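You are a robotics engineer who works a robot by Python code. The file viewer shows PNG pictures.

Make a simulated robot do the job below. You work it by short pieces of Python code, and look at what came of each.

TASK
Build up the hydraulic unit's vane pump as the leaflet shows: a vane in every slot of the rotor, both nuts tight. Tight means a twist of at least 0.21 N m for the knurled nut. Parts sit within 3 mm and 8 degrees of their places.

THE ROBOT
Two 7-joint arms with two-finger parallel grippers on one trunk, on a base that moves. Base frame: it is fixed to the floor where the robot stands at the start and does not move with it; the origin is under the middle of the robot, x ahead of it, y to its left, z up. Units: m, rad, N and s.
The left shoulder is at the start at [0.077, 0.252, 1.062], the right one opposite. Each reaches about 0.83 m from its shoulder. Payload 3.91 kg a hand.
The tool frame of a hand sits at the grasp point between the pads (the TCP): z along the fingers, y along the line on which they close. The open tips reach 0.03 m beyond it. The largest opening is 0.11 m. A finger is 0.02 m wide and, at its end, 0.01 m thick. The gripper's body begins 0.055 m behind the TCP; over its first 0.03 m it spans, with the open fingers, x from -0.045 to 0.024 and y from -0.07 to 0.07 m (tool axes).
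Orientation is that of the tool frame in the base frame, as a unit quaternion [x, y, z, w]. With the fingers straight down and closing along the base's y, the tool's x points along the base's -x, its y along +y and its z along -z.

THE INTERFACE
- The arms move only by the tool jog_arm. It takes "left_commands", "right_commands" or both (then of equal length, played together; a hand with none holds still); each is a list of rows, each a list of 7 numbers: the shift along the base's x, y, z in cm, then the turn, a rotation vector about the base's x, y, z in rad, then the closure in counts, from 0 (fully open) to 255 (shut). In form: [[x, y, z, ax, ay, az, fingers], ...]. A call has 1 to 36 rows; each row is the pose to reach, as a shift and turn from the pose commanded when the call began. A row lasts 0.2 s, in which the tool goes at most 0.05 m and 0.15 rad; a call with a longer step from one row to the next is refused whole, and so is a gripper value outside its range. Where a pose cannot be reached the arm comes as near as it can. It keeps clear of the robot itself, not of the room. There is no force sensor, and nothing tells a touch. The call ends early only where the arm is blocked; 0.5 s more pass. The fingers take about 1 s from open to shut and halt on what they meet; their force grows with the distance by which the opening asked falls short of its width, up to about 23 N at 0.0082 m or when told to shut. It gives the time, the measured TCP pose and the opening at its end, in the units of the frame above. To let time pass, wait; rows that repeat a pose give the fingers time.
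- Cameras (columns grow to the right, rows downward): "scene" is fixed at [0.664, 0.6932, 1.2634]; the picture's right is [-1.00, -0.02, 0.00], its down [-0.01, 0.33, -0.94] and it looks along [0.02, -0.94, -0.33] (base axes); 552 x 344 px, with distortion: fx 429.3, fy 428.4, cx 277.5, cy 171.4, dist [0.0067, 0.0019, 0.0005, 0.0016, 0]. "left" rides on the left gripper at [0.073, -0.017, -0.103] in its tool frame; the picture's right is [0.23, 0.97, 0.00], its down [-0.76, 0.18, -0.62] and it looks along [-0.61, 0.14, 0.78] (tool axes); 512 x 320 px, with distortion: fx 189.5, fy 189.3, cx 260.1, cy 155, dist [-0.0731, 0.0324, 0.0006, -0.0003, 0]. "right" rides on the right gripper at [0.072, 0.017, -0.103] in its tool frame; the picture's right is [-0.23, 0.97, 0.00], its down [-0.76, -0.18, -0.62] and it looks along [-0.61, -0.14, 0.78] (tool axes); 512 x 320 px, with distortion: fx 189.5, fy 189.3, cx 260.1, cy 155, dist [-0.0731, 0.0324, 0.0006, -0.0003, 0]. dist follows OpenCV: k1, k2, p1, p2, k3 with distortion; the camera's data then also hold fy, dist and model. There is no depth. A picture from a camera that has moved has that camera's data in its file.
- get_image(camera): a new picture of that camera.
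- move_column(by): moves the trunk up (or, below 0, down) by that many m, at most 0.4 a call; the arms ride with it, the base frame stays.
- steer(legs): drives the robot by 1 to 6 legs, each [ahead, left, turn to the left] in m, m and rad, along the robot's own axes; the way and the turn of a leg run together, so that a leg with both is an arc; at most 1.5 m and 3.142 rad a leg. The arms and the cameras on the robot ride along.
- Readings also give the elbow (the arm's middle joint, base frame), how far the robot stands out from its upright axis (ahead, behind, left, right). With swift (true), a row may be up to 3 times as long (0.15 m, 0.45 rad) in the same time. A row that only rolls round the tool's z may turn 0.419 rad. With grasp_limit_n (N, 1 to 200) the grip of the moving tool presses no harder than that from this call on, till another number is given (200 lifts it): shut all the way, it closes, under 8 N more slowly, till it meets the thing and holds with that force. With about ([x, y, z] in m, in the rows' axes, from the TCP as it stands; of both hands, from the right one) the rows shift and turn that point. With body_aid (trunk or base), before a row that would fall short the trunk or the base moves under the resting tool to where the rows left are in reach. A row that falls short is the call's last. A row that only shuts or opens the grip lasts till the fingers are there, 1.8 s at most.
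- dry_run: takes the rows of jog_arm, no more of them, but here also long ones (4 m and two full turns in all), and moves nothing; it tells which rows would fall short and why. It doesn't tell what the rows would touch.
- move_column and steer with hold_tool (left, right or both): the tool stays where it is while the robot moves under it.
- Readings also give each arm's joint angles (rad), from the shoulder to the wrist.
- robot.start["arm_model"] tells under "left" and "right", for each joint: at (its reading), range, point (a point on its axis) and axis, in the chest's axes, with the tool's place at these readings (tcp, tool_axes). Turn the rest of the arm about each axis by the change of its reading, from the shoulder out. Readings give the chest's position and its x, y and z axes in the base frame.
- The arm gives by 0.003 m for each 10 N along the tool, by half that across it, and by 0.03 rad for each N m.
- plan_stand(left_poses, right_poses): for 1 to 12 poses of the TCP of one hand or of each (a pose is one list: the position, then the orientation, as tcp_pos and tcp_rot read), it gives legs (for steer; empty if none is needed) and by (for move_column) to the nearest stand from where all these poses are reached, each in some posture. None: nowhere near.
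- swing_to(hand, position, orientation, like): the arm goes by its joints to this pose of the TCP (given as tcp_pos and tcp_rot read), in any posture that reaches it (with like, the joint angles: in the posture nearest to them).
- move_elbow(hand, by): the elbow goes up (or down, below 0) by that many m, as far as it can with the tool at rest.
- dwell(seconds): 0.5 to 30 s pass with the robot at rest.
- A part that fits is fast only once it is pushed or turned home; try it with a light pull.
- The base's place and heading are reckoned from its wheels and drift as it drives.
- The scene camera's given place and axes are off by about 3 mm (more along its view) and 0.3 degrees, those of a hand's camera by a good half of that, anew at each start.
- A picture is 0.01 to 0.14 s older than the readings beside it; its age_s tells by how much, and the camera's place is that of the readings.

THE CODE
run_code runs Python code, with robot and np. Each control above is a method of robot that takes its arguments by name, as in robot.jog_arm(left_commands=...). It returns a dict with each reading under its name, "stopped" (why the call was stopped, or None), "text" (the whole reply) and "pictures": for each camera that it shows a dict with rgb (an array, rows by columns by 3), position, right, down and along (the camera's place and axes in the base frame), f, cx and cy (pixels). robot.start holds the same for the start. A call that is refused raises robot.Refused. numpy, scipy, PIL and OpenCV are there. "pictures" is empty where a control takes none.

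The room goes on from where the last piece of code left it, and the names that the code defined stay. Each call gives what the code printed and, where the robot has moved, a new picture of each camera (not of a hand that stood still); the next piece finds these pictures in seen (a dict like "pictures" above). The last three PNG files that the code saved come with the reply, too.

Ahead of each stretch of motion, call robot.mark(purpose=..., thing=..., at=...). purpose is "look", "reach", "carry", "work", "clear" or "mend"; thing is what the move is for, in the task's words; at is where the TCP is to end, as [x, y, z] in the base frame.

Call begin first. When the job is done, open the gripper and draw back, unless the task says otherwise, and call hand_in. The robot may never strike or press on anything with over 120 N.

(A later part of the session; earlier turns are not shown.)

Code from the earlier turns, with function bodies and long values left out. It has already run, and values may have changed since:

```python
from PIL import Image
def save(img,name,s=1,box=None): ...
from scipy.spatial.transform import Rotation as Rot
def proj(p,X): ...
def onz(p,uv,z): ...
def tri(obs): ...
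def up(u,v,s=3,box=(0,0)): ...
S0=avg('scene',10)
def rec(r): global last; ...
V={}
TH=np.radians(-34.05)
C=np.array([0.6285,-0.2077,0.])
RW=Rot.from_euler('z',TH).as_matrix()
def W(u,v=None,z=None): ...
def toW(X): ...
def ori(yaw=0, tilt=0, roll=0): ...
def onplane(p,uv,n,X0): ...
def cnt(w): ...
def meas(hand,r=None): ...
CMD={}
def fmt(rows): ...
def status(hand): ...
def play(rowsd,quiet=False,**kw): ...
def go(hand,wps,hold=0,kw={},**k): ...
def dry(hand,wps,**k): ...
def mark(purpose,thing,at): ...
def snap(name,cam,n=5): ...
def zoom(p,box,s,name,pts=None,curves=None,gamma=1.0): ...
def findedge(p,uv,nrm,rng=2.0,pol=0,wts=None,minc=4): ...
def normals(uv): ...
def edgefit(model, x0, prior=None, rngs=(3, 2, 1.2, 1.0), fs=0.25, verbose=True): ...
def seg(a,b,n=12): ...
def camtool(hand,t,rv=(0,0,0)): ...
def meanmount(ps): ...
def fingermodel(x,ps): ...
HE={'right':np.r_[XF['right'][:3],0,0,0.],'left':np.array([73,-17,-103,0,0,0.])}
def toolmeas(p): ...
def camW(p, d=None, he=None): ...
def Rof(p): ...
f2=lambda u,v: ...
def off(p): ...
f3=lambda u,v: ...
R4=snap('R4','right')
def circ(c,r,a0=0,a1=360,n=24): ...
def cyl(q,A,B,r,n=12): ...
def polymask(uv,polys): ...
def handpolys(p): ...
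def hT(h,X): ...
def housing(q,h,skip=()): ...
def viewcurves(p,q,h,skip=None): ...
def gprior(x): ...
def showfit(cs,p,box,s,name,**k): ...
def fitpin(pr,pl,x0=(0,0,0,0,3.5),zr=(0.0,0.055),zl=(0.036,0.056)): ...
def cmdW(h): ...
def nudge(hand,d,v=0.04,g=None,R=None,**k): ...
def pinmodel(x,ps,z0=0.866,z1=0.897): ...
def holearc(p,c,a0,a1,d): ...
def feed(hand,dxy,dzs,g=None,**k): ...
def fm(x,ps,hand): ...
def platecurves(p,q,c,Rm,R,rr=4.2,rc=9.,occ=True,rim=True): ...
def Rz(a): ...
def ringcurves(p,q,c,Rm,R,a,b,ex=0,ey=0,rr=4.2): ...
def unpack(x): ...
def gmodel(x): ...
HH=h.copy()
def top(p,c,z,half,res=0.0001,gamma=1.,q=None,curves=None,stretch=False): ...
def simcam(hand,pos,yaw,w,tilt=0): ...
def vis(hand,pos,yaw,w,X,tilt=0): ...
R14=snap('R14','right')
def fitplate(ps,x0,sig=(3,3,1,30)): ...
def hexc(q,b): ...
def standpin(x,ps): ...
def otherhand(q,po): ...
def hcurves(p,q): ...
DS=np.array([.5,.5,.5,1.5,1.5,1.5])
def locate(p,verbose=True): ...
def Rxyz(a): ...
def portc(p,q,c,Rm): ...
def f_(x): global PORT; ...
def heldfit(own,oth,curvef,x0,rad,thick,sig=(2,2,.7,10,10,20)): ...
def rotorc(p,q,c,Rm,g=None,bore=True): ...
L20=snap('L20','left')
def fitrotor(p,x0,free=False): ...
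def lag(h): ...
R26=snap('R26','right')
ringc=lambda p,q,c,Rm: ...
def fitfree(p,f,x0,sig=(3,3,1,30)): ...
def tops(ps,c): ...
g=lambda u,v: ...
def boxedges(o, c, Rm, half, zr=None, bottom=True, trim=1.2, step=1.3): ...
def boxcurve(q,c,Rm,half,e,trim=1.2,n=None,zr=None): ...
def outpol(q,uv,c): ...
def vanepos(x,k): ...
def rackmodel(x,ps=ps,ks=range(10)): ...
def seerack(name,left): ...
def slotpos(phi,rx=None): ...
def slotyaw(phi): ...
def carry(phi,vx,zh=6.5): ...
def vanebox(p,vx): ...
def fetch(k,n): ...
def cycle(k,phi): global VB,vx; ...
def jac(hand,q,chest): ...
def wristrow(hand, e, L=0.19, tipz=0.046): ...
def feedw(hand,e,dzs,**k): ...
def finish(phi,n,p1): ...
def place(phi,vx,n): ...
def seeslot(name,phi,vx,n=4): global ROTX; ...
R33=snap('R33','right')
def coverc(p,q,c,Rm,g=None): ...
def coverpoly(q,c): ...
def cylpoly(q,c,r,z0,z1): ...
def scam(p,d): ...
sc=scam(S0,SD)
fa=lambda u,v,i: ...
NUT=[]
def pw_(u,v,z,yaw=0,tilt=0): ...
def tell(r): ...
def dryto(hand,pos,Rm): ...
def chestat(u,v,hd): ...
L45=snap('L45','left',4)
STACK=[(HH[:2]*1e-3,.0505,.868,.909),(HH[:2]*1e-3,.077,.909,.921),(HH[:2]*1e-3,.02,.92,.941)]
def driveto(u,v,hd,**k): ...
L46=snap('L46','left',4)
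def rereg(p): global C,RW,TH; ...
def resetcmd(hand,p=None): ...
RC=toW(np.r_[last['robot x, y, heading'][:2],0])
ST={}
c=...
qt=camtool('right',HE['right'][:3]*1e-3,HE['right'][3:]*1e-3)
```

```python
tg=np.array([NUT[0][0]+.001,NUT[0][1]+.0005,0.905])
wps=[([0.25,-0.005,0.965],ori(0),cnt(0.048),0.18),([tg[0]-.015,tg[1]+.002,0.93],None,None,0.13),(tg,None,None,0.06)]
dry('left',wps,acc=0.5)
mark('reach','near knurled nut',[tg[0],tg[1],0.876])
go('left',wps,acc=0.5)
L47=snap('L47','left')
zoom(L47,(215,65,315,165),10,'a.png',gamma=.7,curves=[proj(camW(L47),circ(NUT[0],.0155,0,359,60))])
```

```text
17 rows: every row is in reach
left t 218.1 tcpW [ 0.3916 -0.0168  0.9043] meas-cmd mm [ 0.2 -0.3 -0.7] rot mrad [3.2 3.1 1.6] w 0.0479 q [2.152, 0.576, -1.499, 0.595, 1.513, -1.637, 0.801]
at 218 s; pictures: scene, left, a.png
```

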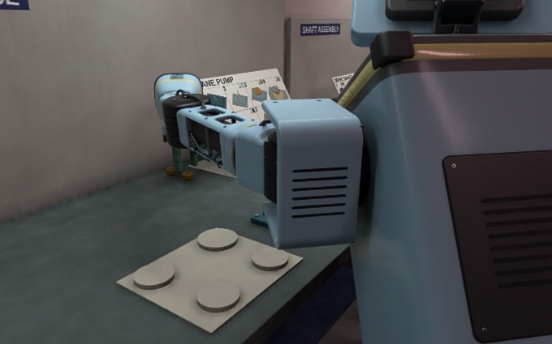

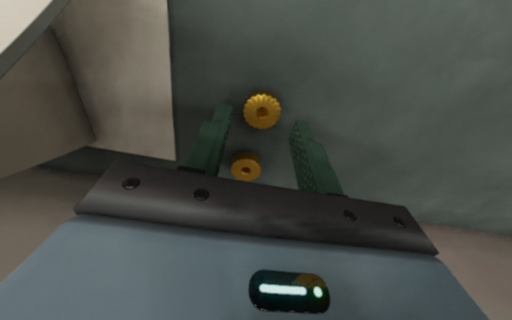

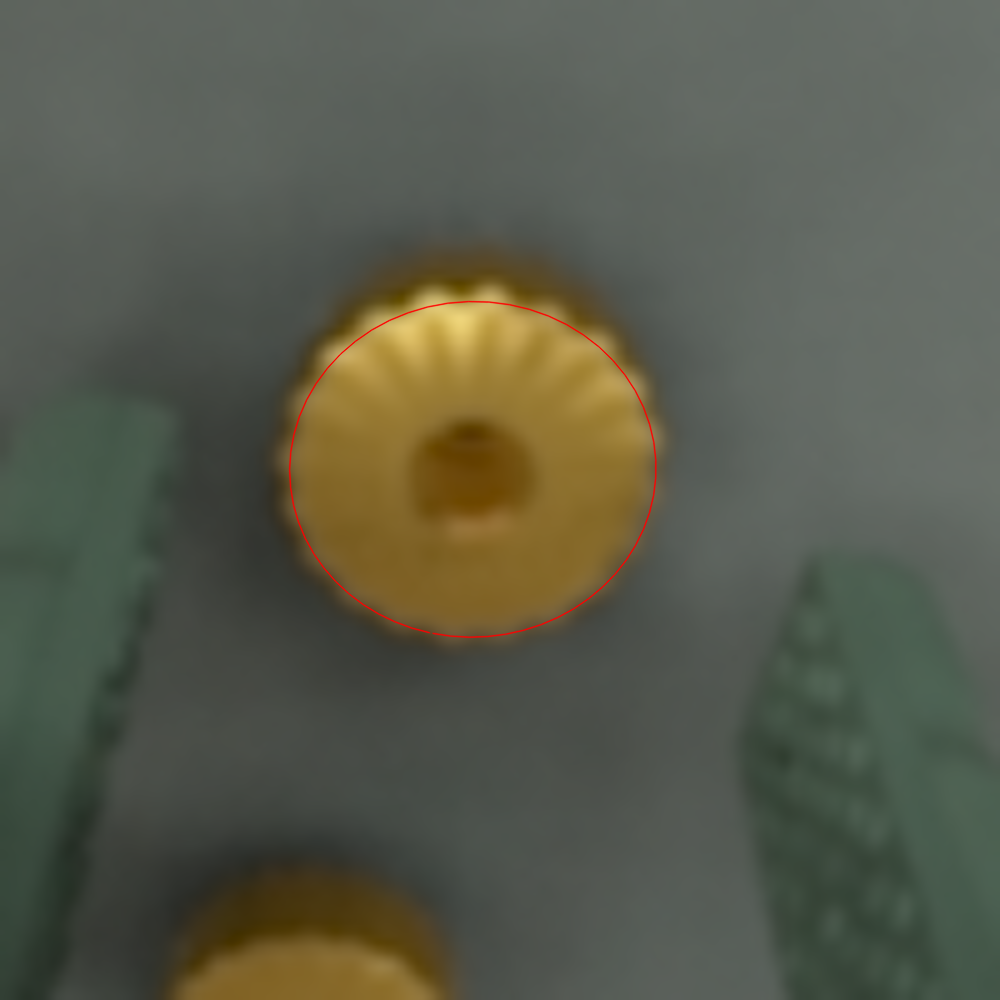

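```python
NR=16.0; NB=5.2
def nutc(p,q,c,R=None,rb=None):
    R=R or NR; rb=rb or NB; out=[]
    if 'pm' not in p: p['pm']={}
    for n,X in (('nrim',circ([0,0,0],R,n=80)),('nbore',circ([0,0,0],rb,n=20))):
        uv=proj(q,c+X*1e-3)
        if n not in p['pm']:
            mk=polymask(uv,handpolys(p))
            if n=='nrim': mk&=((c+X*1e-3-q['position'])[:,:2]*X[:,:2]).sum(1)>-0.25
            p['pm'][n]=mk
        out.append((p,uv,{'mask':p['pm'][n],'minc':2.5,'wts':[1,0.2,-1] if n=='nrim' else None}))
    return out
def fitnut(p,c0,sz=0.4,free=False):
    p.pop('pm',None); c0=np.array(c0,float)
    m=lambda x:nutc(p,camW(p),x[:3]*1e-3,x[3],x[4])
    x=edgefit(m,[*c0,NR,NB],lambda x:[(x[2]-c0[2])/sz,(x[3]-NR)/(1 if free else .05),(x[4]-NB)/1],rngs=(2.5,1.8,1.4),fs=0.5)
    pos,Rt=camW(p)['tool']; rel=x[:3]-pos*1e3; print(x.round(2),'rel',rel.round(2),'in tool',(Rt.T@rel).round(2)); return x,m,rel
x,m,rel=fitnut(L47,[*NUT[0][:2]*1e3,858.4],0.05,True); NR,NB=x[3:5]
q=camW(V['V10d']); zoom(V['V10d'],(455,170,512,215),18,'b.png',gamma=.7,curves=[proj(q,circ(NUT[0]-[0,0,h_*1e-3],r_*1e-3,0,359,60)) for h_,r_ in((0,NR),(13,NR),(20,10))])
nudge('left',[rel[0],rel[1],rel[2]+18.7],v=0.06,g=cnt(0.042))
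L48=snap('L48','left'); x,m,rel=fitnut(L48,x[:3],1.0)
showfit(m(x),L48,(215,85,315,175),10,'a.png',gamma=.7)
```

```text
n 71 of 100 med err px 0.175 rms 0.369
[390.09 -17.32 858.4   15.66   5.2 ] rel [ -1.23  -0.49 -46.08] in tool [ 1.11 -0.61 46.08]
left t 219.4 tcpW [ 0.3895 -0.0171  0.8765] meas-cmd mm [-0.7 -0.1 -1.1] rot mrad [3.2 3.1 1.6] w 0.0423 q [2.101, 0.588, -1.489, 0.628, 1.504, -1.595, 0.819] 
n 68 of 100 med err px 0.203 rms 0.283
[389.44 -16.8  857.82  15.65   5.4 ] rel [  0.56   0.1  -17.96] in tool [-0.6   0.05 17.96]
at 219 s; pictures: scene, left, b.png, a.png
```

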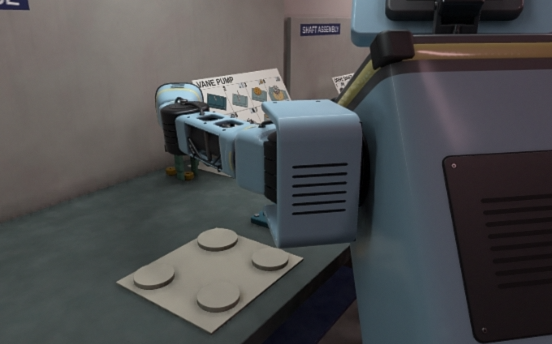

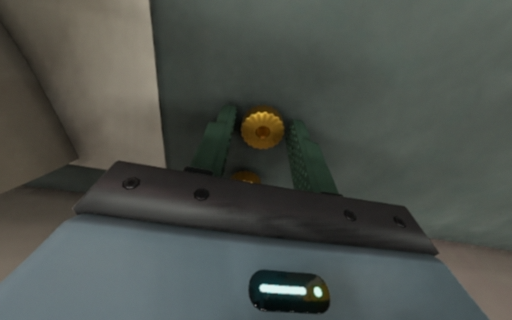

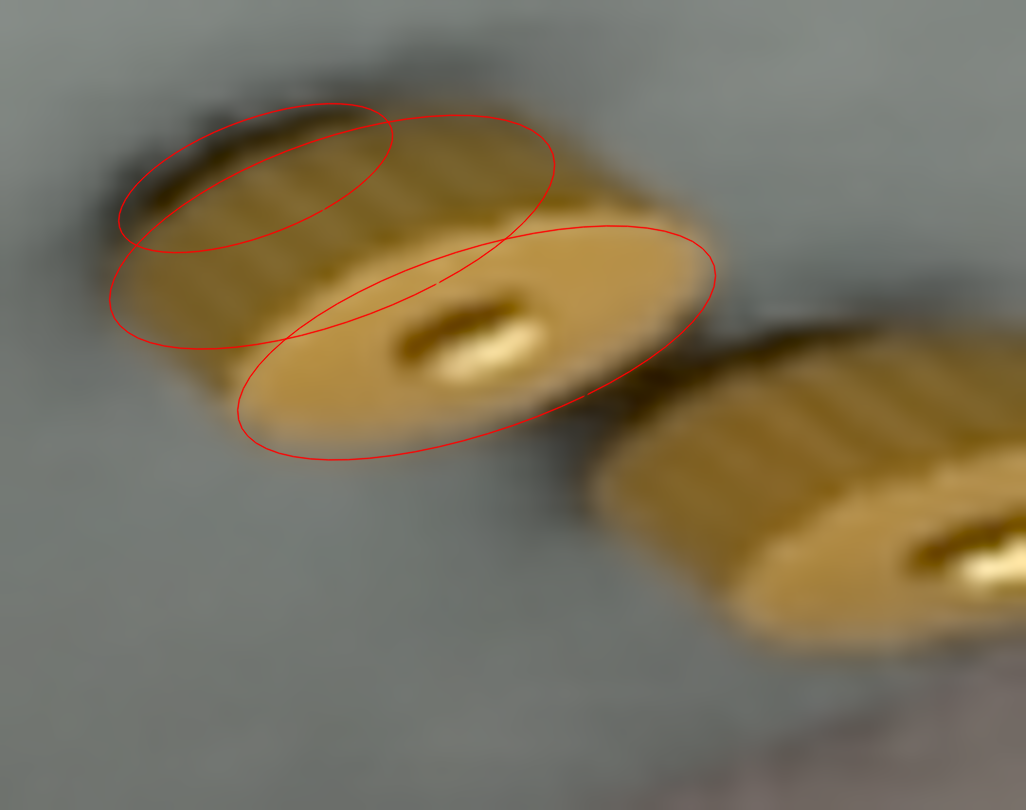

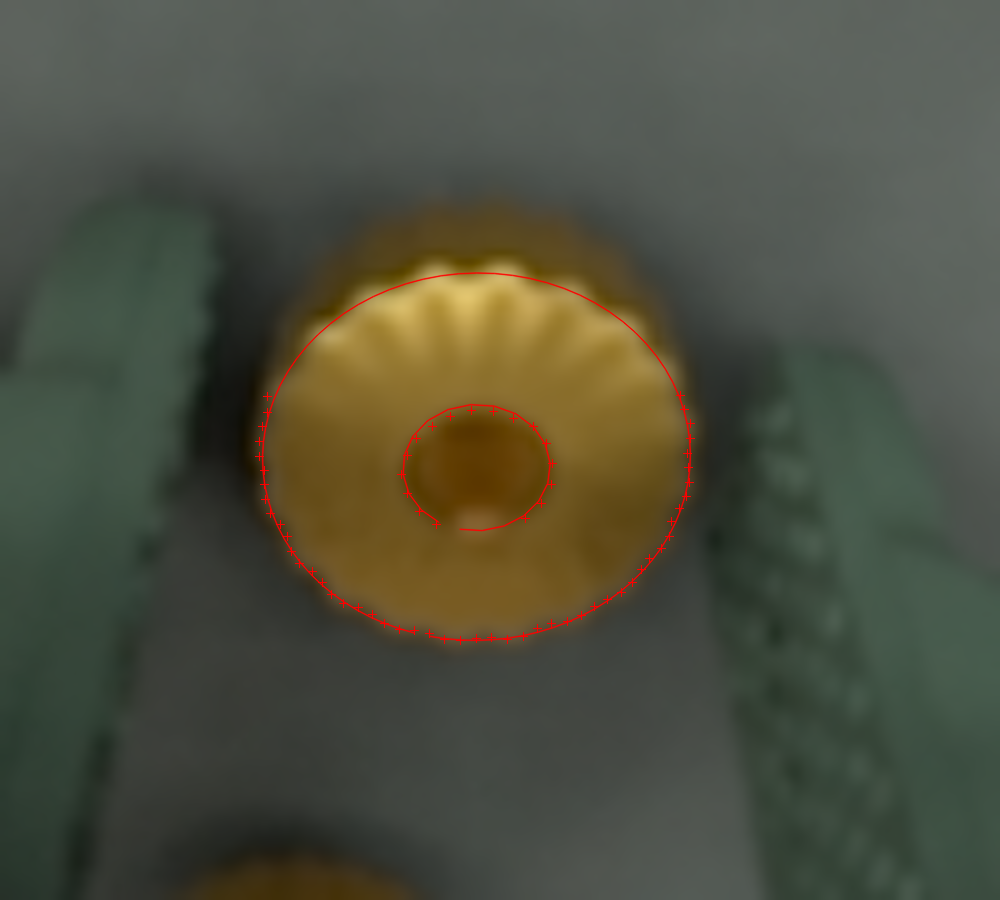

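```python
play({'left':np.array([np.r_[RW@[0.0005,0,0],0,0,0,cnt(0.036)],np.r_[RW@[0.0005,0,0],0,0,0,255]])})
L49=snap('L49','left'); x,m,rel=fitnut(L49,x[:3],0.5)
NT=camW(L49)['tool'][1].T@rel
c=cmdW('left'); YAW0=36
tg=np.array([ST[1][0]+1.2,ST[1][1]+0.5,930.5+20+NT[2]+5.5])*1e-3
wps=[([c[0],c[1]+.002,0.905],None,None,0.08),([0.28,0.01,0.965],ori(3),None,0.16),([0.1,0.055,0.995],ori(22),None,0.18),([tg[0],tg[1],0.992],ori(YAW0),None,0.14),(tg,None,None,0.05)]
dry('left',wps,acc=0.4)
mark('carry','first knurled nut',tg-[0,0,.007])
go('left',wps,acc=0.4)
def seenut(name,s,n=4):
    p=snap(name,'left',n); q=camW(p); pos,Rt=q['tool']; c=pos*1e3+Rt@NT
    p['occ']=[cylpoly(q,*s_) for s_ in STACK]+[cylpoly(q,c*1e-3,.0165,c[2]*1e-3-.02,c[2]*1e-3)]; locate(p,False)
    q=camW(p); pos,Rt=q['tool']; c=pos*1e3+Rt@NT
    p['occ']=[cylpoly(q,c*1e-3,.0165,c[2]*1e-3-.02,c[2]*1e-3)]; p.pop('pm',None)
    keep=('cF','cB')
    def extra(q):
        out=[]
        for s2 in(-1,1):
            if s2!=s and s2 not in NUTON: out.append((p,proj(q,circ(ST[s2][:3]*1e-3,ST[s2][3]*1e-3,n=16)),{'minc':8,'mask':polymask(proj(camW(p),circ(ST[s2][:3]*1e-3,.003,n=16)),handpolys(p)+p['occ']+[cylpoly(camW(p),*STACK[2])])}))
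        return out
    mk=[o for a,b,o in extra(q)]
    def m(d):
        q=camW(p,d); out=hcurves(p,q)
        for o in mk: out.append((p,proj(q,circ(ST[-s][:3]*1e-3,ST[-s][3]*1e-3,n=16)),o))
        return out
    p['d']=edgefit(m,p['d'],lambda d:d/DS,rngs=(1.5,1.0),verbose=False); sd=edgefit.sd[:3]; p['fit']=(m(p['d']),list(edgefit.ob))
    pos,Rt=camW(p)['tool']; tip=pos*1e3+Rt@(NT+[0,0,20]); e=ST[s][:2]-tip[:2]
    print(name,'n',sum(o[2].sum() for o in edgefit.ob),'sd',sd.round(2),'tool',(pos*1e3).round(2),'need',e.round(2),'nut bottom over stud top %.2f'%(tip[2]-930.5),'cmd-tool',(off(p)*1e3).round(2))
    return p,e,tip[2]-930.5
NUTON=[]
p,e,gap=seenut('N1a',1)
showfit(p['fit'][0],p,(60,0,460,200),4,'a.png',gamma=.7)
x,m,rel=fitnut(p,camW(p)['tool'][0]*1e3+camW(p)['tool'][1]@NT,0.5)
```

```text
left t 220.1 tcpW [ 0.3902 -0.0176  0.8767] meas-cmd mm [-0.5 -0.6 -0.9] rot mrad [3.2 3.1 1.6] w 0.0305 q [2.101, 0.583, -1.489, 0.618, 1.503, -1.593, 0.813] 
n 41 of 100 med err px 0.162 rms 0.192
[391.1  -17.45 857.13  15.61   5.4 ] rel [  1.63  -0.05 -19.28] in tool [-1.68 -0.08 19.27]
19 rows: every row is in reach
left t 224.3 tcpW [-0.0014  0.064   0.9738] meas-cmd mm [-1.4 -0.2 -1.5] rot mrad [4.4 0.7 0.8] w 0.0305 q [2.311, 0.976, -1.405, 2.409, 1.883, -1.707, 2.871] 
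N1a n 61 sd [0.08 0.09 0.08] tool [ -1.34  63.22 974.42] need [-1.32 -0.51] nut bottom over stud top 4.66 cmd-tool [1.26 1.05 0.85]
n 42 of 100 med err px 0.164 rms 0.337
[ -0.1   63.69 954.68  15.62   4.6 ] rel [  1.24   0.47 -19.75] in tool [-1.25 -0.41 19.75]
at 224 s; pictures: scene, left, a.png
```

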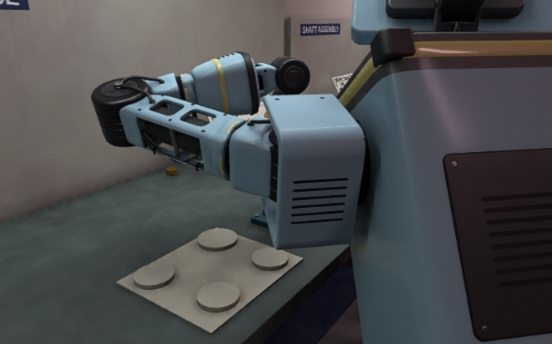

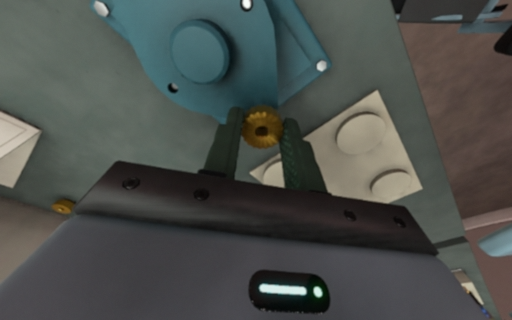

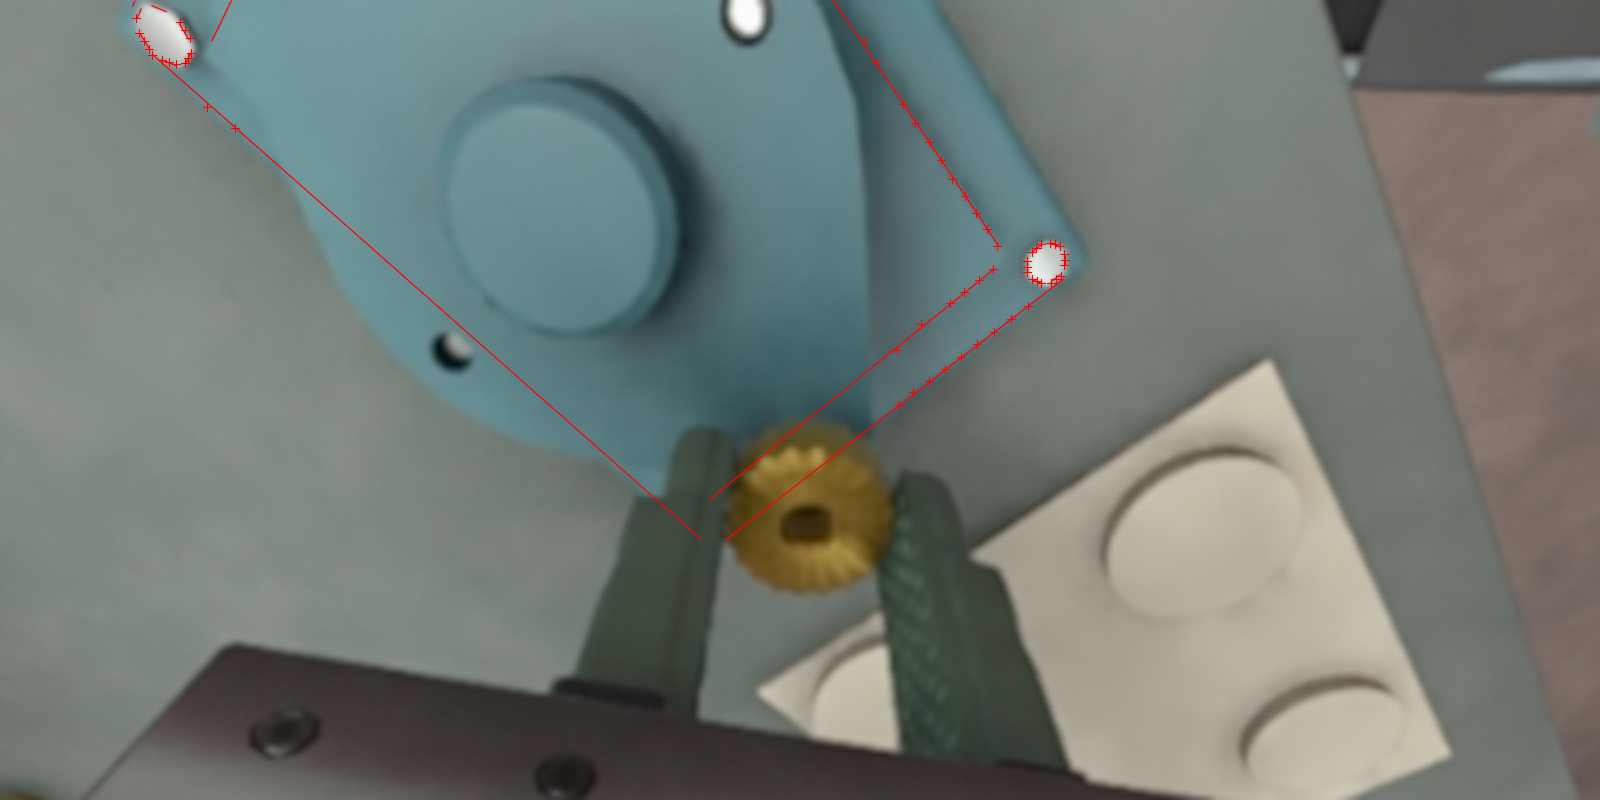

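```python
QL=camtool('left',HE['left'][:3]*1e-3,HE['left'][3:]*1e-3)
def nuttool(p,z,x0=(0,0),arcs=((125,235),(-50,50))):
    def m(x):
        out=[(p,proj(QL,circ([x[0],x[1],z],15.65,*arcs[0],40)*1e-3),{'minc':2.5,'wts':[1,0.2,-1]})]
        if len(arcs)>1: out.append((p,proj(QL,circ([x[0],x[1],z],15.65,*arcs[1],40)*1e-3),{'minc':2.5,'w':.5}))
        return out
    return edgefit(m,x0,lambda x:[x[1]/.3],rngs=(2,1.5,1.4),fs=0.7,verbose=False)
for p in (L48,L49,V['N1a']): print(p['name'],nuttool(p,17.96,arcs=((125,235),)),nuttool(p,17.96))
save(np.hstack([zoom(p,(236,100,290,156),10,None,gamma=.6,curves=[proj(QL,circ([0,0,17.96],15.65,0,359,60)*1e-3),proj(QL,circ([0,0,17.96],5.2,0,359,60)*1e-3),proj(QL,circ([0,0,30.96],15.65,-70,70,30)*1e-3)]) for p in (L48,L49,V['N1a'])]),'a.png')
```

```text
L48 [-0.5089 -0.007 ] [-0.4813  0.0223]
L49 [-0.5864 -0.3325] [-0.552  -0.3315]
N1a [ 0.1917 -0.4934] [ 0.0564 -0.4331]
at 224 s; pictures: a.png
```

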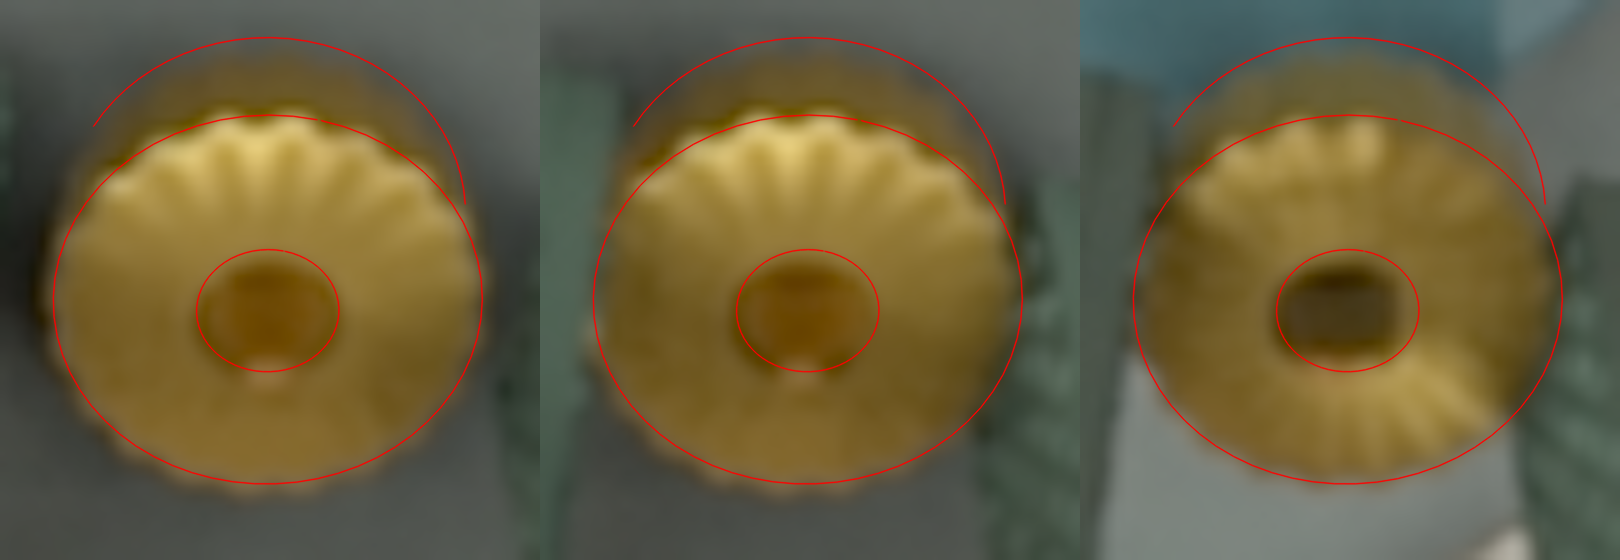

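```python
NT=np.array([-0.35,-0.3,18.2])
p,e,gap=seenut('N1b',1)
feedw('left',e,[-2,-(gap-1.0)])
p,e,gap=seenut('N1c',1)
feedw('left',e if np.abs(e).max()>0.2 else e*0,[-0.5,-2,-gap-2,-gap-3.5])
p,e,gap=seenut('N1d',1)
print(nuttool(p,18.2))
```

```text
N1b n 60 sd [0.08 0.09 0.08] tool [ -1.33  63.23 974.43] need [-0.38  0.44] nut bottom over stud top 5.73 cmd-tool [1.26 1.04 0.84]
left t 225.0 tcpW [-0.0016  0.0638  0.9705] meas-cmd mm [-1.3 -0.9 -0. ] rot mrad [ 2.6 -0.9  0.8] w 0.0305 q [2.302, 0.977, -1.41, 2.414, 1.869, -1.702, 2.871] 
N1c n 59 sd [0.13 0.16 0.14] tool [ -1.24  63.17 970.19] need [-0.5   0.49] nut bottom over stud top 1.49 cmd-tool [0.87 1.46 0.36]
left t 226.0 tcpW [-0.0009  0.064   0.9648] meas-cmd mm [-0.2 -1.  -0.8] rot mrad [-0.7 -1.4  0.8] w 0.0306 q [2.29, 0.981, -1.417, 2.421, 1.855, -1.695, 2.873] 
N1d n 58 sd [0.11 0.14 0.12] tool [ -1.66  63.82 965.11] need [-0.05 -0.12] nut bottom over stud top -3.59 cmd-tool [0.88 1.2  0.45]
[ 0.6679 -0.5296]
at 226 s; pictures: scene, left
```

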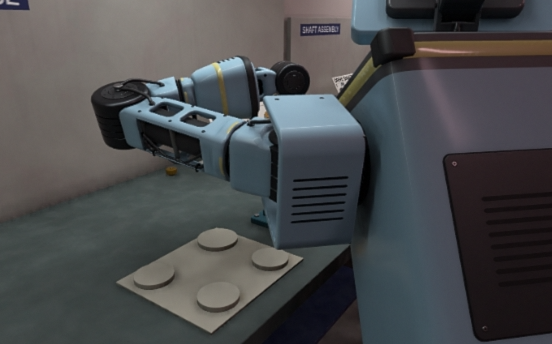

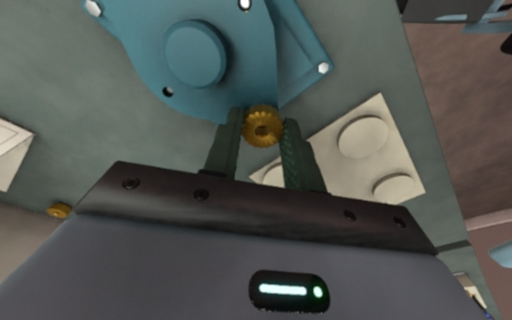

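```python
print(last['text'])
p,e,h=seenut('n1_a',1)
zoom(p,(130,60,400,300),4,'a.png')
print(CMD['left'])
```

```text
t: 226.0
left_tcp_pos: [0.6617, -0.1567, 0.9648]
left_tcp_rot: [-0.011, 1.0, 0.002, 0.0]
left_gripper_width: 0.0306
left_joint angles: [2.29, 0.981, -1.417, 2.421, 1.855, -1.695, 2.873]
left_elbow: [0.9443, -0.0431, 1.1111]
right_tcp_pos: [0.2847, -0.3439, 0.9993]
right_tcp_rot: [0.515, 0.857, -0.001, -0.001]
right_gripper_width: 0.0541
right_joint angles: [2.307, 0.775, -1.426, 1.965, -1.34, 1.772, -2.224]
right_elbow: [-0.0079, -0.2654, 1.1218]
left joints allow a turn about the tool's z of: [5.934, -0.175]
trunk travel left (down, up): [-0.334, 0.181]
robot x, y, heading: [0.3937, 0.1445, -1.387]
stands out: [0.506, 0.31, 0.579, 0.531]
chest position: [0.4, 0.0828, 1.0813]
chest axes: [[0.1554, -0.8361, -0.526], [0.9832, 0.1827, 0.0], [0.0961, -0.5172, 0.8505]]
n1_a n 56 sd [0.08 0.1  0.08] tool [ -1.68  63.84 965.13] need [-0.03 -0.13] nut bottom over stud top -3.57 cmd-tool [0.91 1.18 0.43]
[array([ 0.6624, -0.156 ,  0.9656]), array([[-0.9998, -0.0212, -0.0008],
       [-0.0212,  0.9998,  0.0053],
       [ 0.0007,  0.0054, -1.    ]]), np.float64(255.0)]
at 226 s; pictures: a.png
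```

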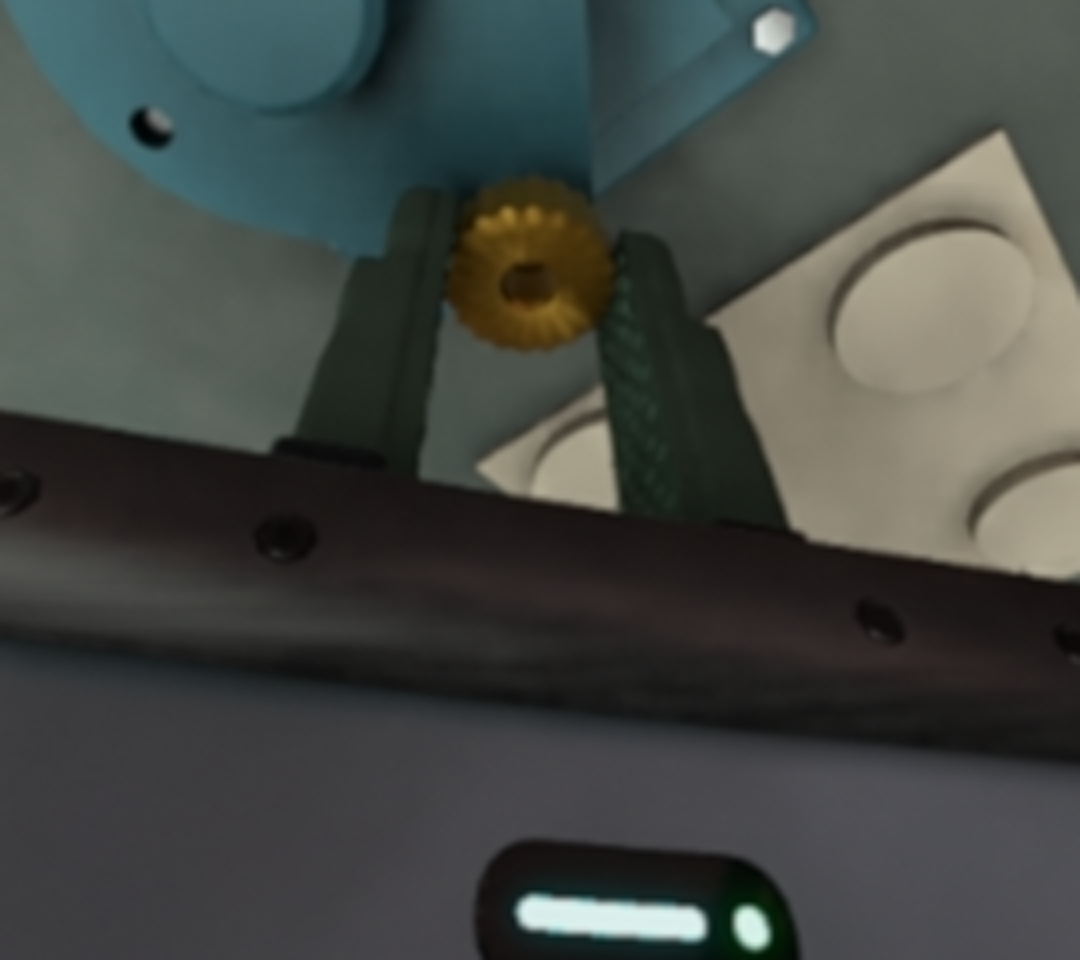

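```python
mark('carry','knurled nut onto the left stud',cmdW('left')+[0,0,-0.0015])
feed('left',[0,0],[-0.5,-1.0,-1.5])
p,e,h=seenut('n1_b',1)
print(nuttool(p,18.2))
zoom(p,(200,70,330,180),8,'a.png')
```

```text
left t 226.7 tcpW [-0.0025  0.0647  0.964 ] meas-cmd mm [-1.8 -0.3 -0.1] rot mrad [-1.2 -4.2  0.8] w 0.0305 q [2.286, 0.981, -1.419, 2.423, 1.85, -1.693, 2.875] 
n1_b n 55 sd [0.1  0.12 0.1 ] tool [ -1.58  63.28 963.71] need [-0.17  0.4 ] nut bottom over stud top -4.99 cmd-tool [0.81 1.75 0.35]
[ 0.7015 -0.4487]
at 227 s; pictures: scene, a.png
```

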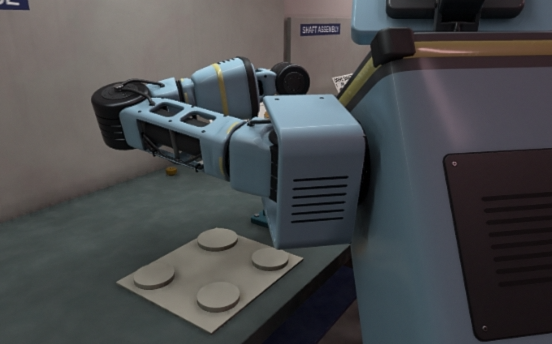

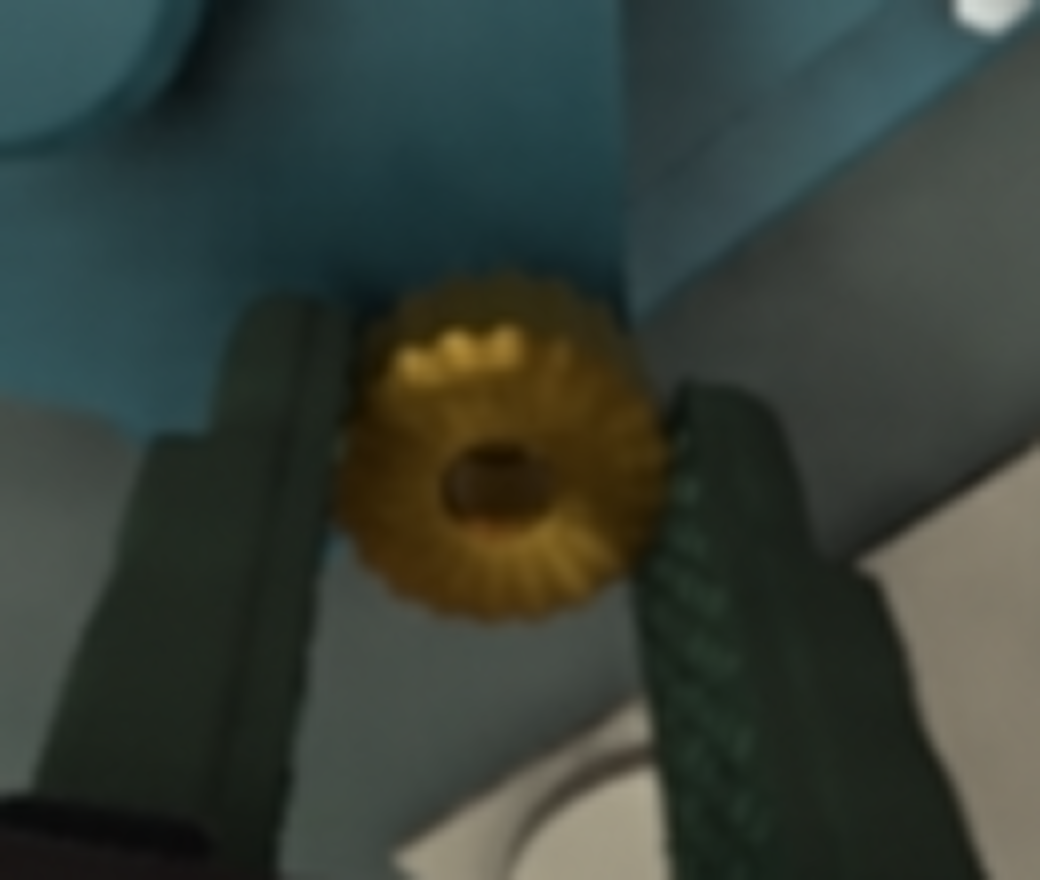

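```python
mark('carry','knurled nut onto the left stud',cmdW('left')+[0,0,-0.0015])
feed('left',[0,0],[-0.5,-1.0,-1.5])
p,e,h=seenut('n1_c',1)
print(nuttool(p,18.2))
zoom(p,(200,70,330,180),8,'a.png')
```

```text
left t 227.4 tcpW [-0.0025  0.0647  0.964 ] meas-cmd mm [-1.8 -0.3  1.4] rot mrad [-1.2 -4.2  0.8] w 0.0299 q [2.286, 0.981, -1.417, 2.424, 1.848, -1.693, 2.875] 
n1_c n 54 sd [0.1  0.12 0.1 ] tool [ -1.57  63.28 963.77] need [-0.19  0.42] nut bottom over stud top -4.93 cmd-tool [ 0.8   1.74 -1.22]
[ 0.6948 -0.3614]
at 227 s; pictures: scene, a.png
```

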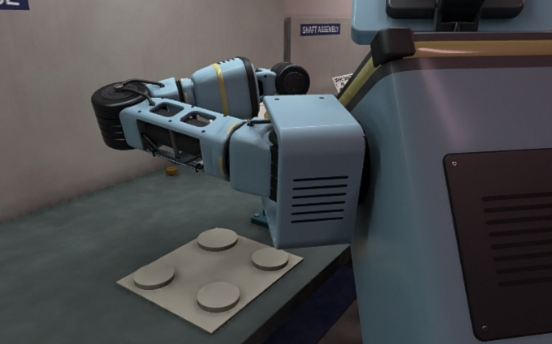

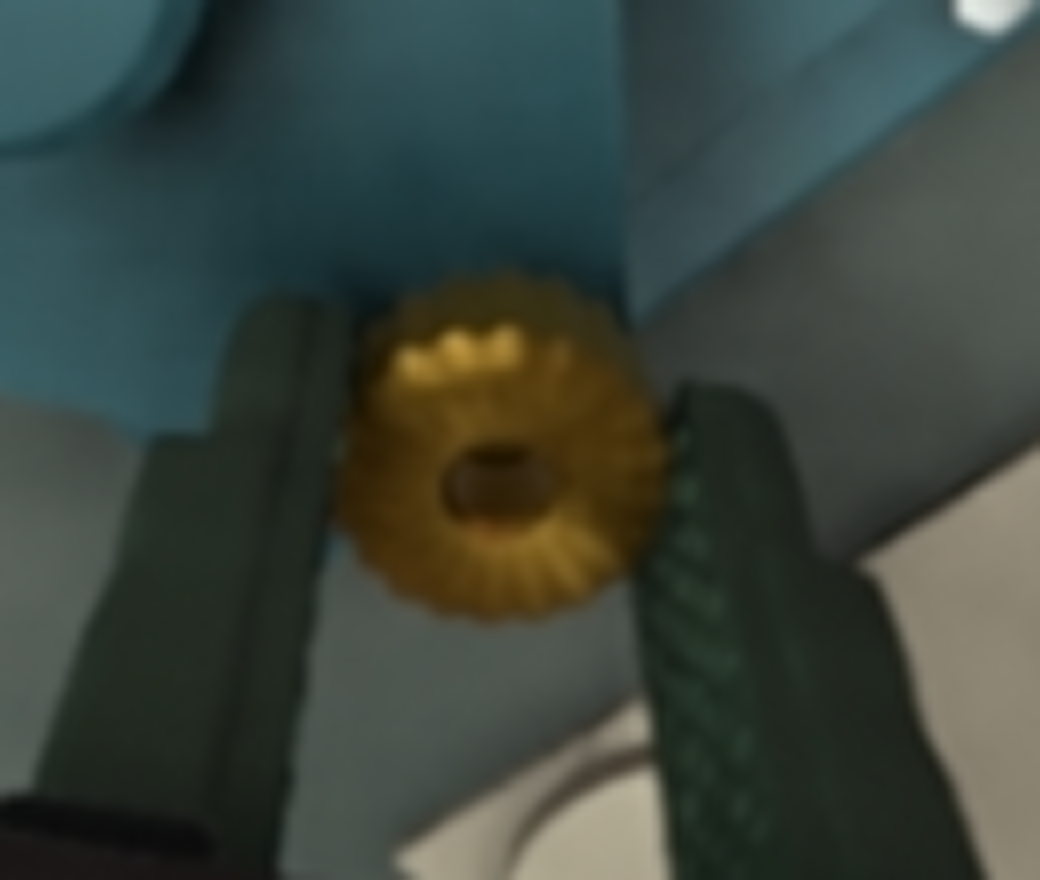

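```python
def rollrows(hand,ang,g=None,step=0.38,ease=True):
    z=CMD[hand][1][:,2]; g=CMD[hand][2] if g is None else g
    n=int(np.ceil(abs(ang)/step))+(1 if ease else 0)
    w=np.ones(n)
    if ease and n>2: w[0]=w[-1]=0.5
    a=np.cumsum(w)/w.sum()*ang
    return np.array([np.r_[0,0,0,z*x,g] for x in a])
rows=rollrows('left',5.7); print(len(rows))
print(robot.dry_run(left_commands=fmt(rows))['text'])
print(last["left joints allow a turn about the tool's z of"])
```

```text
16
every row is in reach
[5.934, -0.175]
at 227 s; pictures: scene
```

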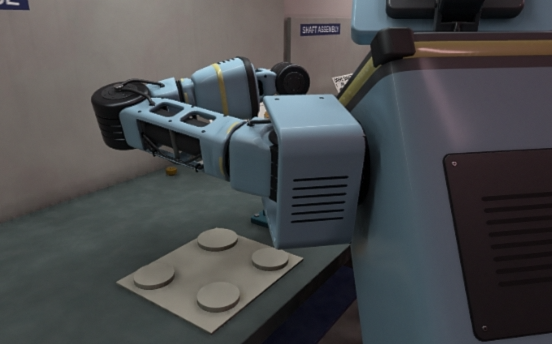

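```python
mark('work','screw the knurled nut down on the left stud',cmdW('left'))
r=play({'left':rows})
print(last["left joints allow a turn about the tool's z of"])
p,e,h=seenut('n1_d',1)
print(nuttool(p,18.2))
zoom(p,(200,70,330,180),8,'a.png')
```

```text
left t 231.1 tcpW [-0.002  0.064  0.962] meas-cmd mm [-1.3 -1.  -0.6] rot mrad [ 2.9 -1.4 -7.7] w 0.0299 q [2.056, 0.946, -1.169, 2.423, 1.813, -1.827, -2.796] 
[0.175, -5.934]
n1_d n 56 sd [0.16 0.17 0.21] tool [ -1.4   63.41 962.23] need [-0.23 -0.02] nut bottom over stud top -6.47 cmd-tool [0.62 1.61 0.33]
[ 0.5587 -0.0695]
at 231 s; pictures: scene, left, a.png
```

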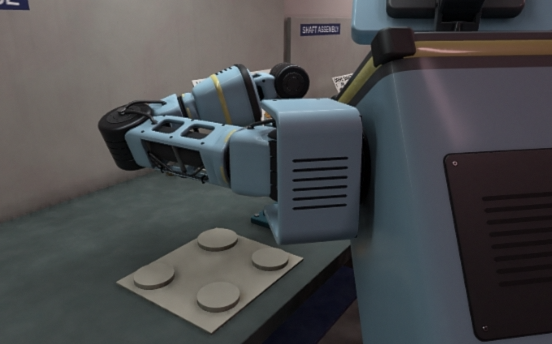

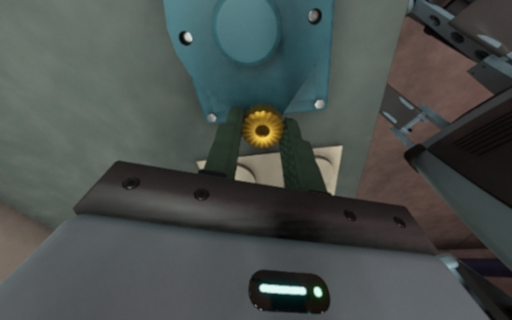

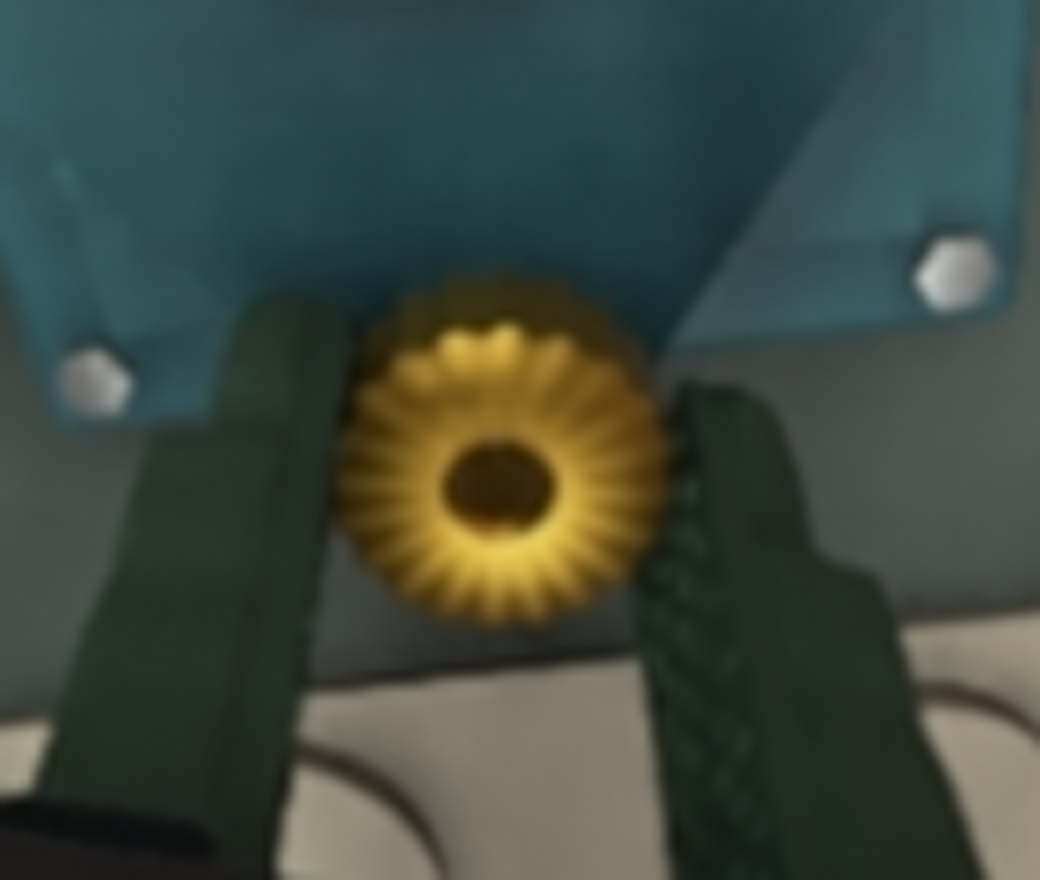

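```python
print(last['left_elbow'])
def strokerows(hand,back,fwd,dz,go_=cnt(0.042),step=0.40):
    z=CMD[hand][1][:,2]
    rows=[np.r_[0,0,0,0,0,0,go_]]
    rows+=list(rollrows(hand,-back,go_,step))
    a0=rows[-1][3:6].copy()
    rows.append(np.r_[0,0,0,a0,255])
    f=rollrows(hand,fwd,255,step)
    for x in f:
        k=np.linalg.norm(x[3:6])/fwd
        rows.append(np.r_[0,0,dz*1e-3*k,a0+x[3:6],255])
    return np.array(rows)
rows=strokerows('left',5.7,5.7,-1.5); print(len(rows))
print(robot.dry_run(left_commands=fmt(rows))['text'])
mark('work','screw the knurled nut down on the left stud',cmdW('left')+[0,0,-0.0015])
try:
    r=play({'left':rows})
    print(last["left joints allow a turn about the tool's z of"],last['left_elbow'])
    p,e,h=seenut('n1_e',1)
    print(nuttool(p,18.2))
    zoom(p,(200,70,330,180),8,'a.png')
except robot.Refused as ex: print('refused',ex)
```

```text
[0.9416, -0.0534, 1.0665]
34
every row is in reach
left t 239.2 tcpW [-0.002   0.065   0.9616] meas-cmd mm [-1.2 -0.   0.5] rot mrad [ 1.7 -3.   0.5] w 0.0299 q [2.051, 0.946, -1.166, 2.424, 1.812, -1.831, -2.789] 
[0.175, -5.76] [0.9409, -0.0549, 1.0666]
n1_e n 53 sd [0.12 0.13 0.16] tool [ -1.31  63.8  961.43] need [-0.34 -0.43] nut bottom over stud top -7.27 cmd-tool [ 0.53  1.22 -0.37]
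[ 1.293  -0.0399]
at 239 s; pictures: scene, a.png
```

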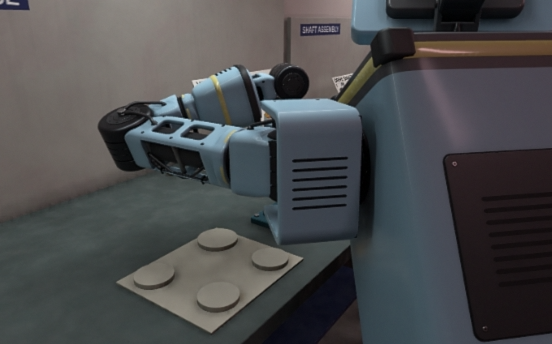

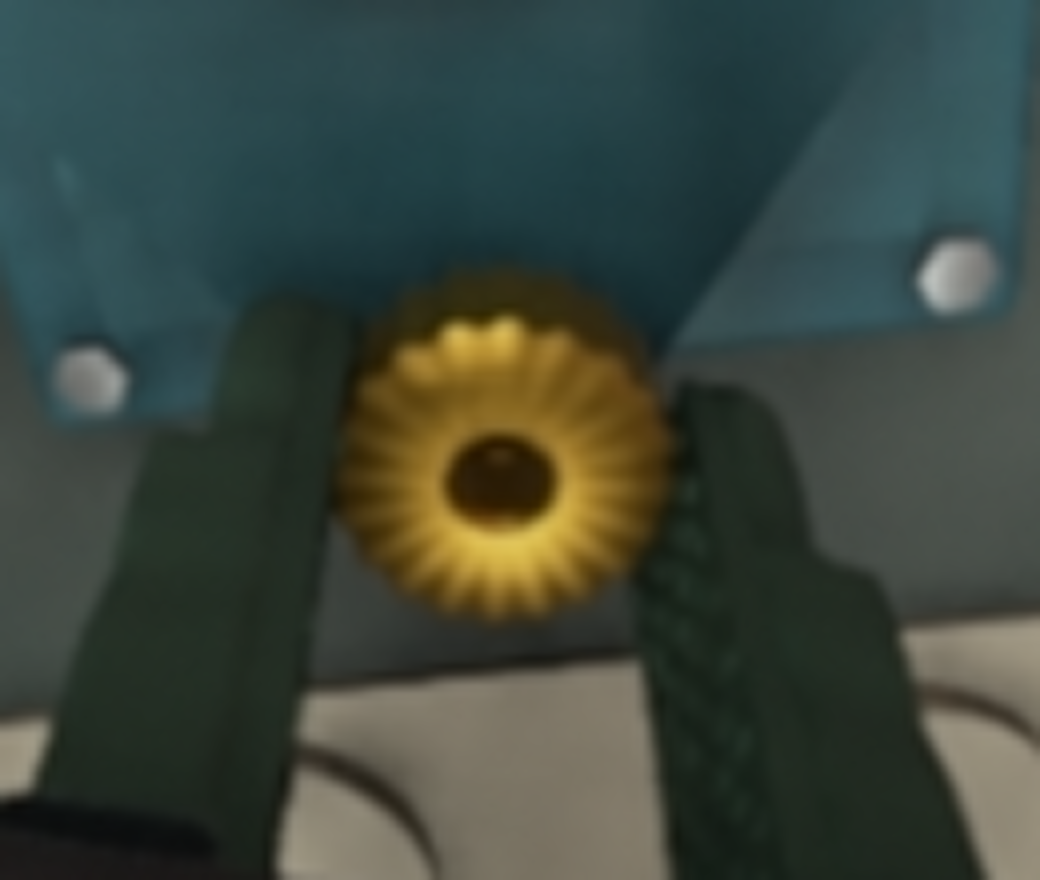

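```python
def nutz(p,s,z0=None):
    # height of the nut's top if it is centred on the stud
    x=nuttool(p,18.2); q=camW(p); pos,Rt=q['tool']; c=pos*1e3+Rt@np.r_[x,18.2]; cam=q['position']*1e3
    d=c-cam; k=((ST[s][:2]-cam[:2])@d[:2])/(d[:2]@d[:2]); X=cam+k*d
    return X[2],(X[:2]-ST[s][:2]).round(2)
for n in ['n1_a','n1_b','n1_c','n1_d','n1_e']:
    print(n,nutz(V[n],1),(camW(V[n])['tool'][0]*1e3).round(2),V[n]['d'].round(2))
im=np.hstack([zoom(V[n],(150,0,350,170),3,None) for n in ['n1_d','n1_e']]); Image.fromarray(im).save('a.png')
```

```text
n1_a (np.float64(945.3473058716336), array([ 0.01, -0.01])) [ -1.68  63.84 965.13] [-0.36 -0.25  0.5  -0.66 -0.13 -0.  ]
n1_b (np.float64(943.3263652329284), array([ 0.23, -0.19])) [ -1.58  63.28 963.71] [-0.11 -0.5  -0.06 -0.57 -0.32 -0.69]
n1_c (np.float64(943.4491121838606), array([ 0.18, -0.15])) [ -1.57  63.28 963.77] [-0.05 -0.55 -0.04 -0.79 -0.41 -0.57]
n1_d (np.float64(942.6207270284291), array([-0.19,  0.02])) [ -1.4   63.41 962.23] [ 0.16 -0.81 -0.29 -0.73 -0.27  0.79]
n1_e (np.float64(941.3114598299499), array([-0.35,  0.03])) [ -1.31  63.8  961.43] [ 0.59 -0.56 -0.21 -0.62 -0.42 -0.18]
at 239 s; pictures: a.png
```

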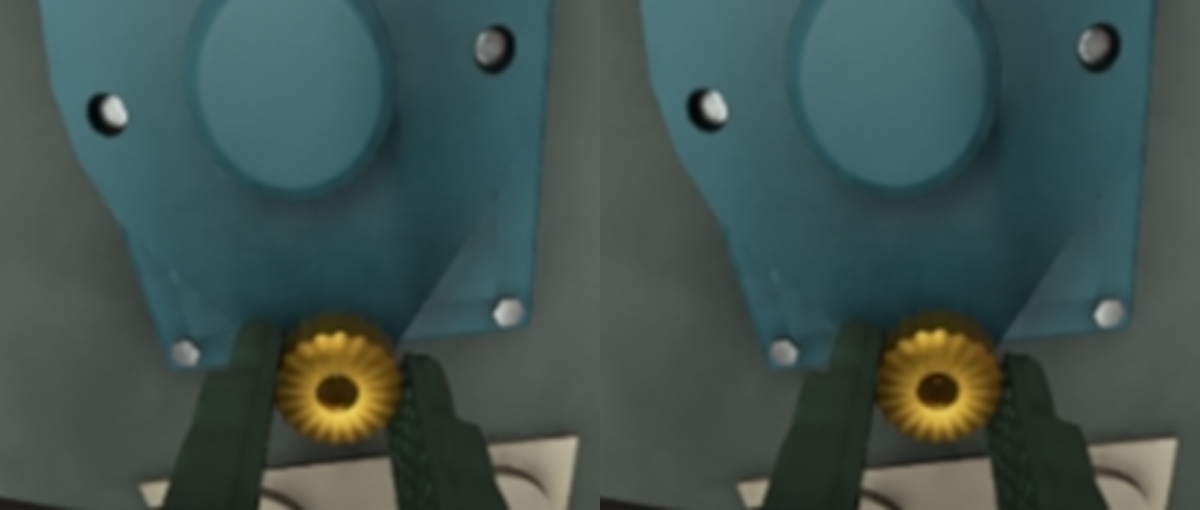

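```python
def yawlag(p):
    Rt=camW(p)['tool'][1]; Rc=RW.T@p['cmd'][1]
    return (Rot.from_matrix(Rt@Rc.T).as_rotvec()*1e3).round(1)
rows=strokerows('left',5.7,5.7,-1.2)
mark('work','screw the knurled nut down on the left stud',cmdW('left')+[0,0,-0.0012])
r=play({'left':rows})
print(last["left joints allow a turn about the tool's z of"],last['left_elbow'])
p,e,h=seenut('n1_f',1)
print(nuttool(p,18.2),nutz(p,1))
for n in ['n1_a','n1_b','n1_c','n1_d','n1_e','n1_f']: print(n,yawlag(V[n]))
im=np.hstack([zoom(V[n],(215,85,310,165),6,None) for n in ['n1_e','n1_f']]); Image.fromarray(im).save('a.png')
```

```text
left t 247.3 tcpW [-0.001   0.0646  0.9601] meas-cmd mm [-0.2 -0.4  0.2] rot mrad [ 0.1 -1.8  4.9] w 0.0299 q [2.049, 0.948, -1.173, 2.426, 1.806, -1.826, -2.787] 
[0.175, -5.76] [0.9409, -0.0549, 1.0666]
n1_f n 54 sd [0.17 0.17 0.22] tool [ -1.09  63.85 959.59] need [-0.48 -0.46] nut bottom over stud top -9.11 cmd-tool [0.31 1.17 0.27]
[ 0.8676 -0.0366] (np.float64(940.2609679977874), array([-0.07,  0.01]))
n1_a [-1.3 -3.2  0.1]
n1_b [-0.4 -4.1 -0.1]
n1_c [-1.1 -4.4  0.1]
n1_d [ 0.2 -2.4 -5.7]
n1_e [ 0.7 -2.8  1.3]
n1_f [ 0.1 -1.   4.5]
at 247 s; pictures: scene, a.png
```

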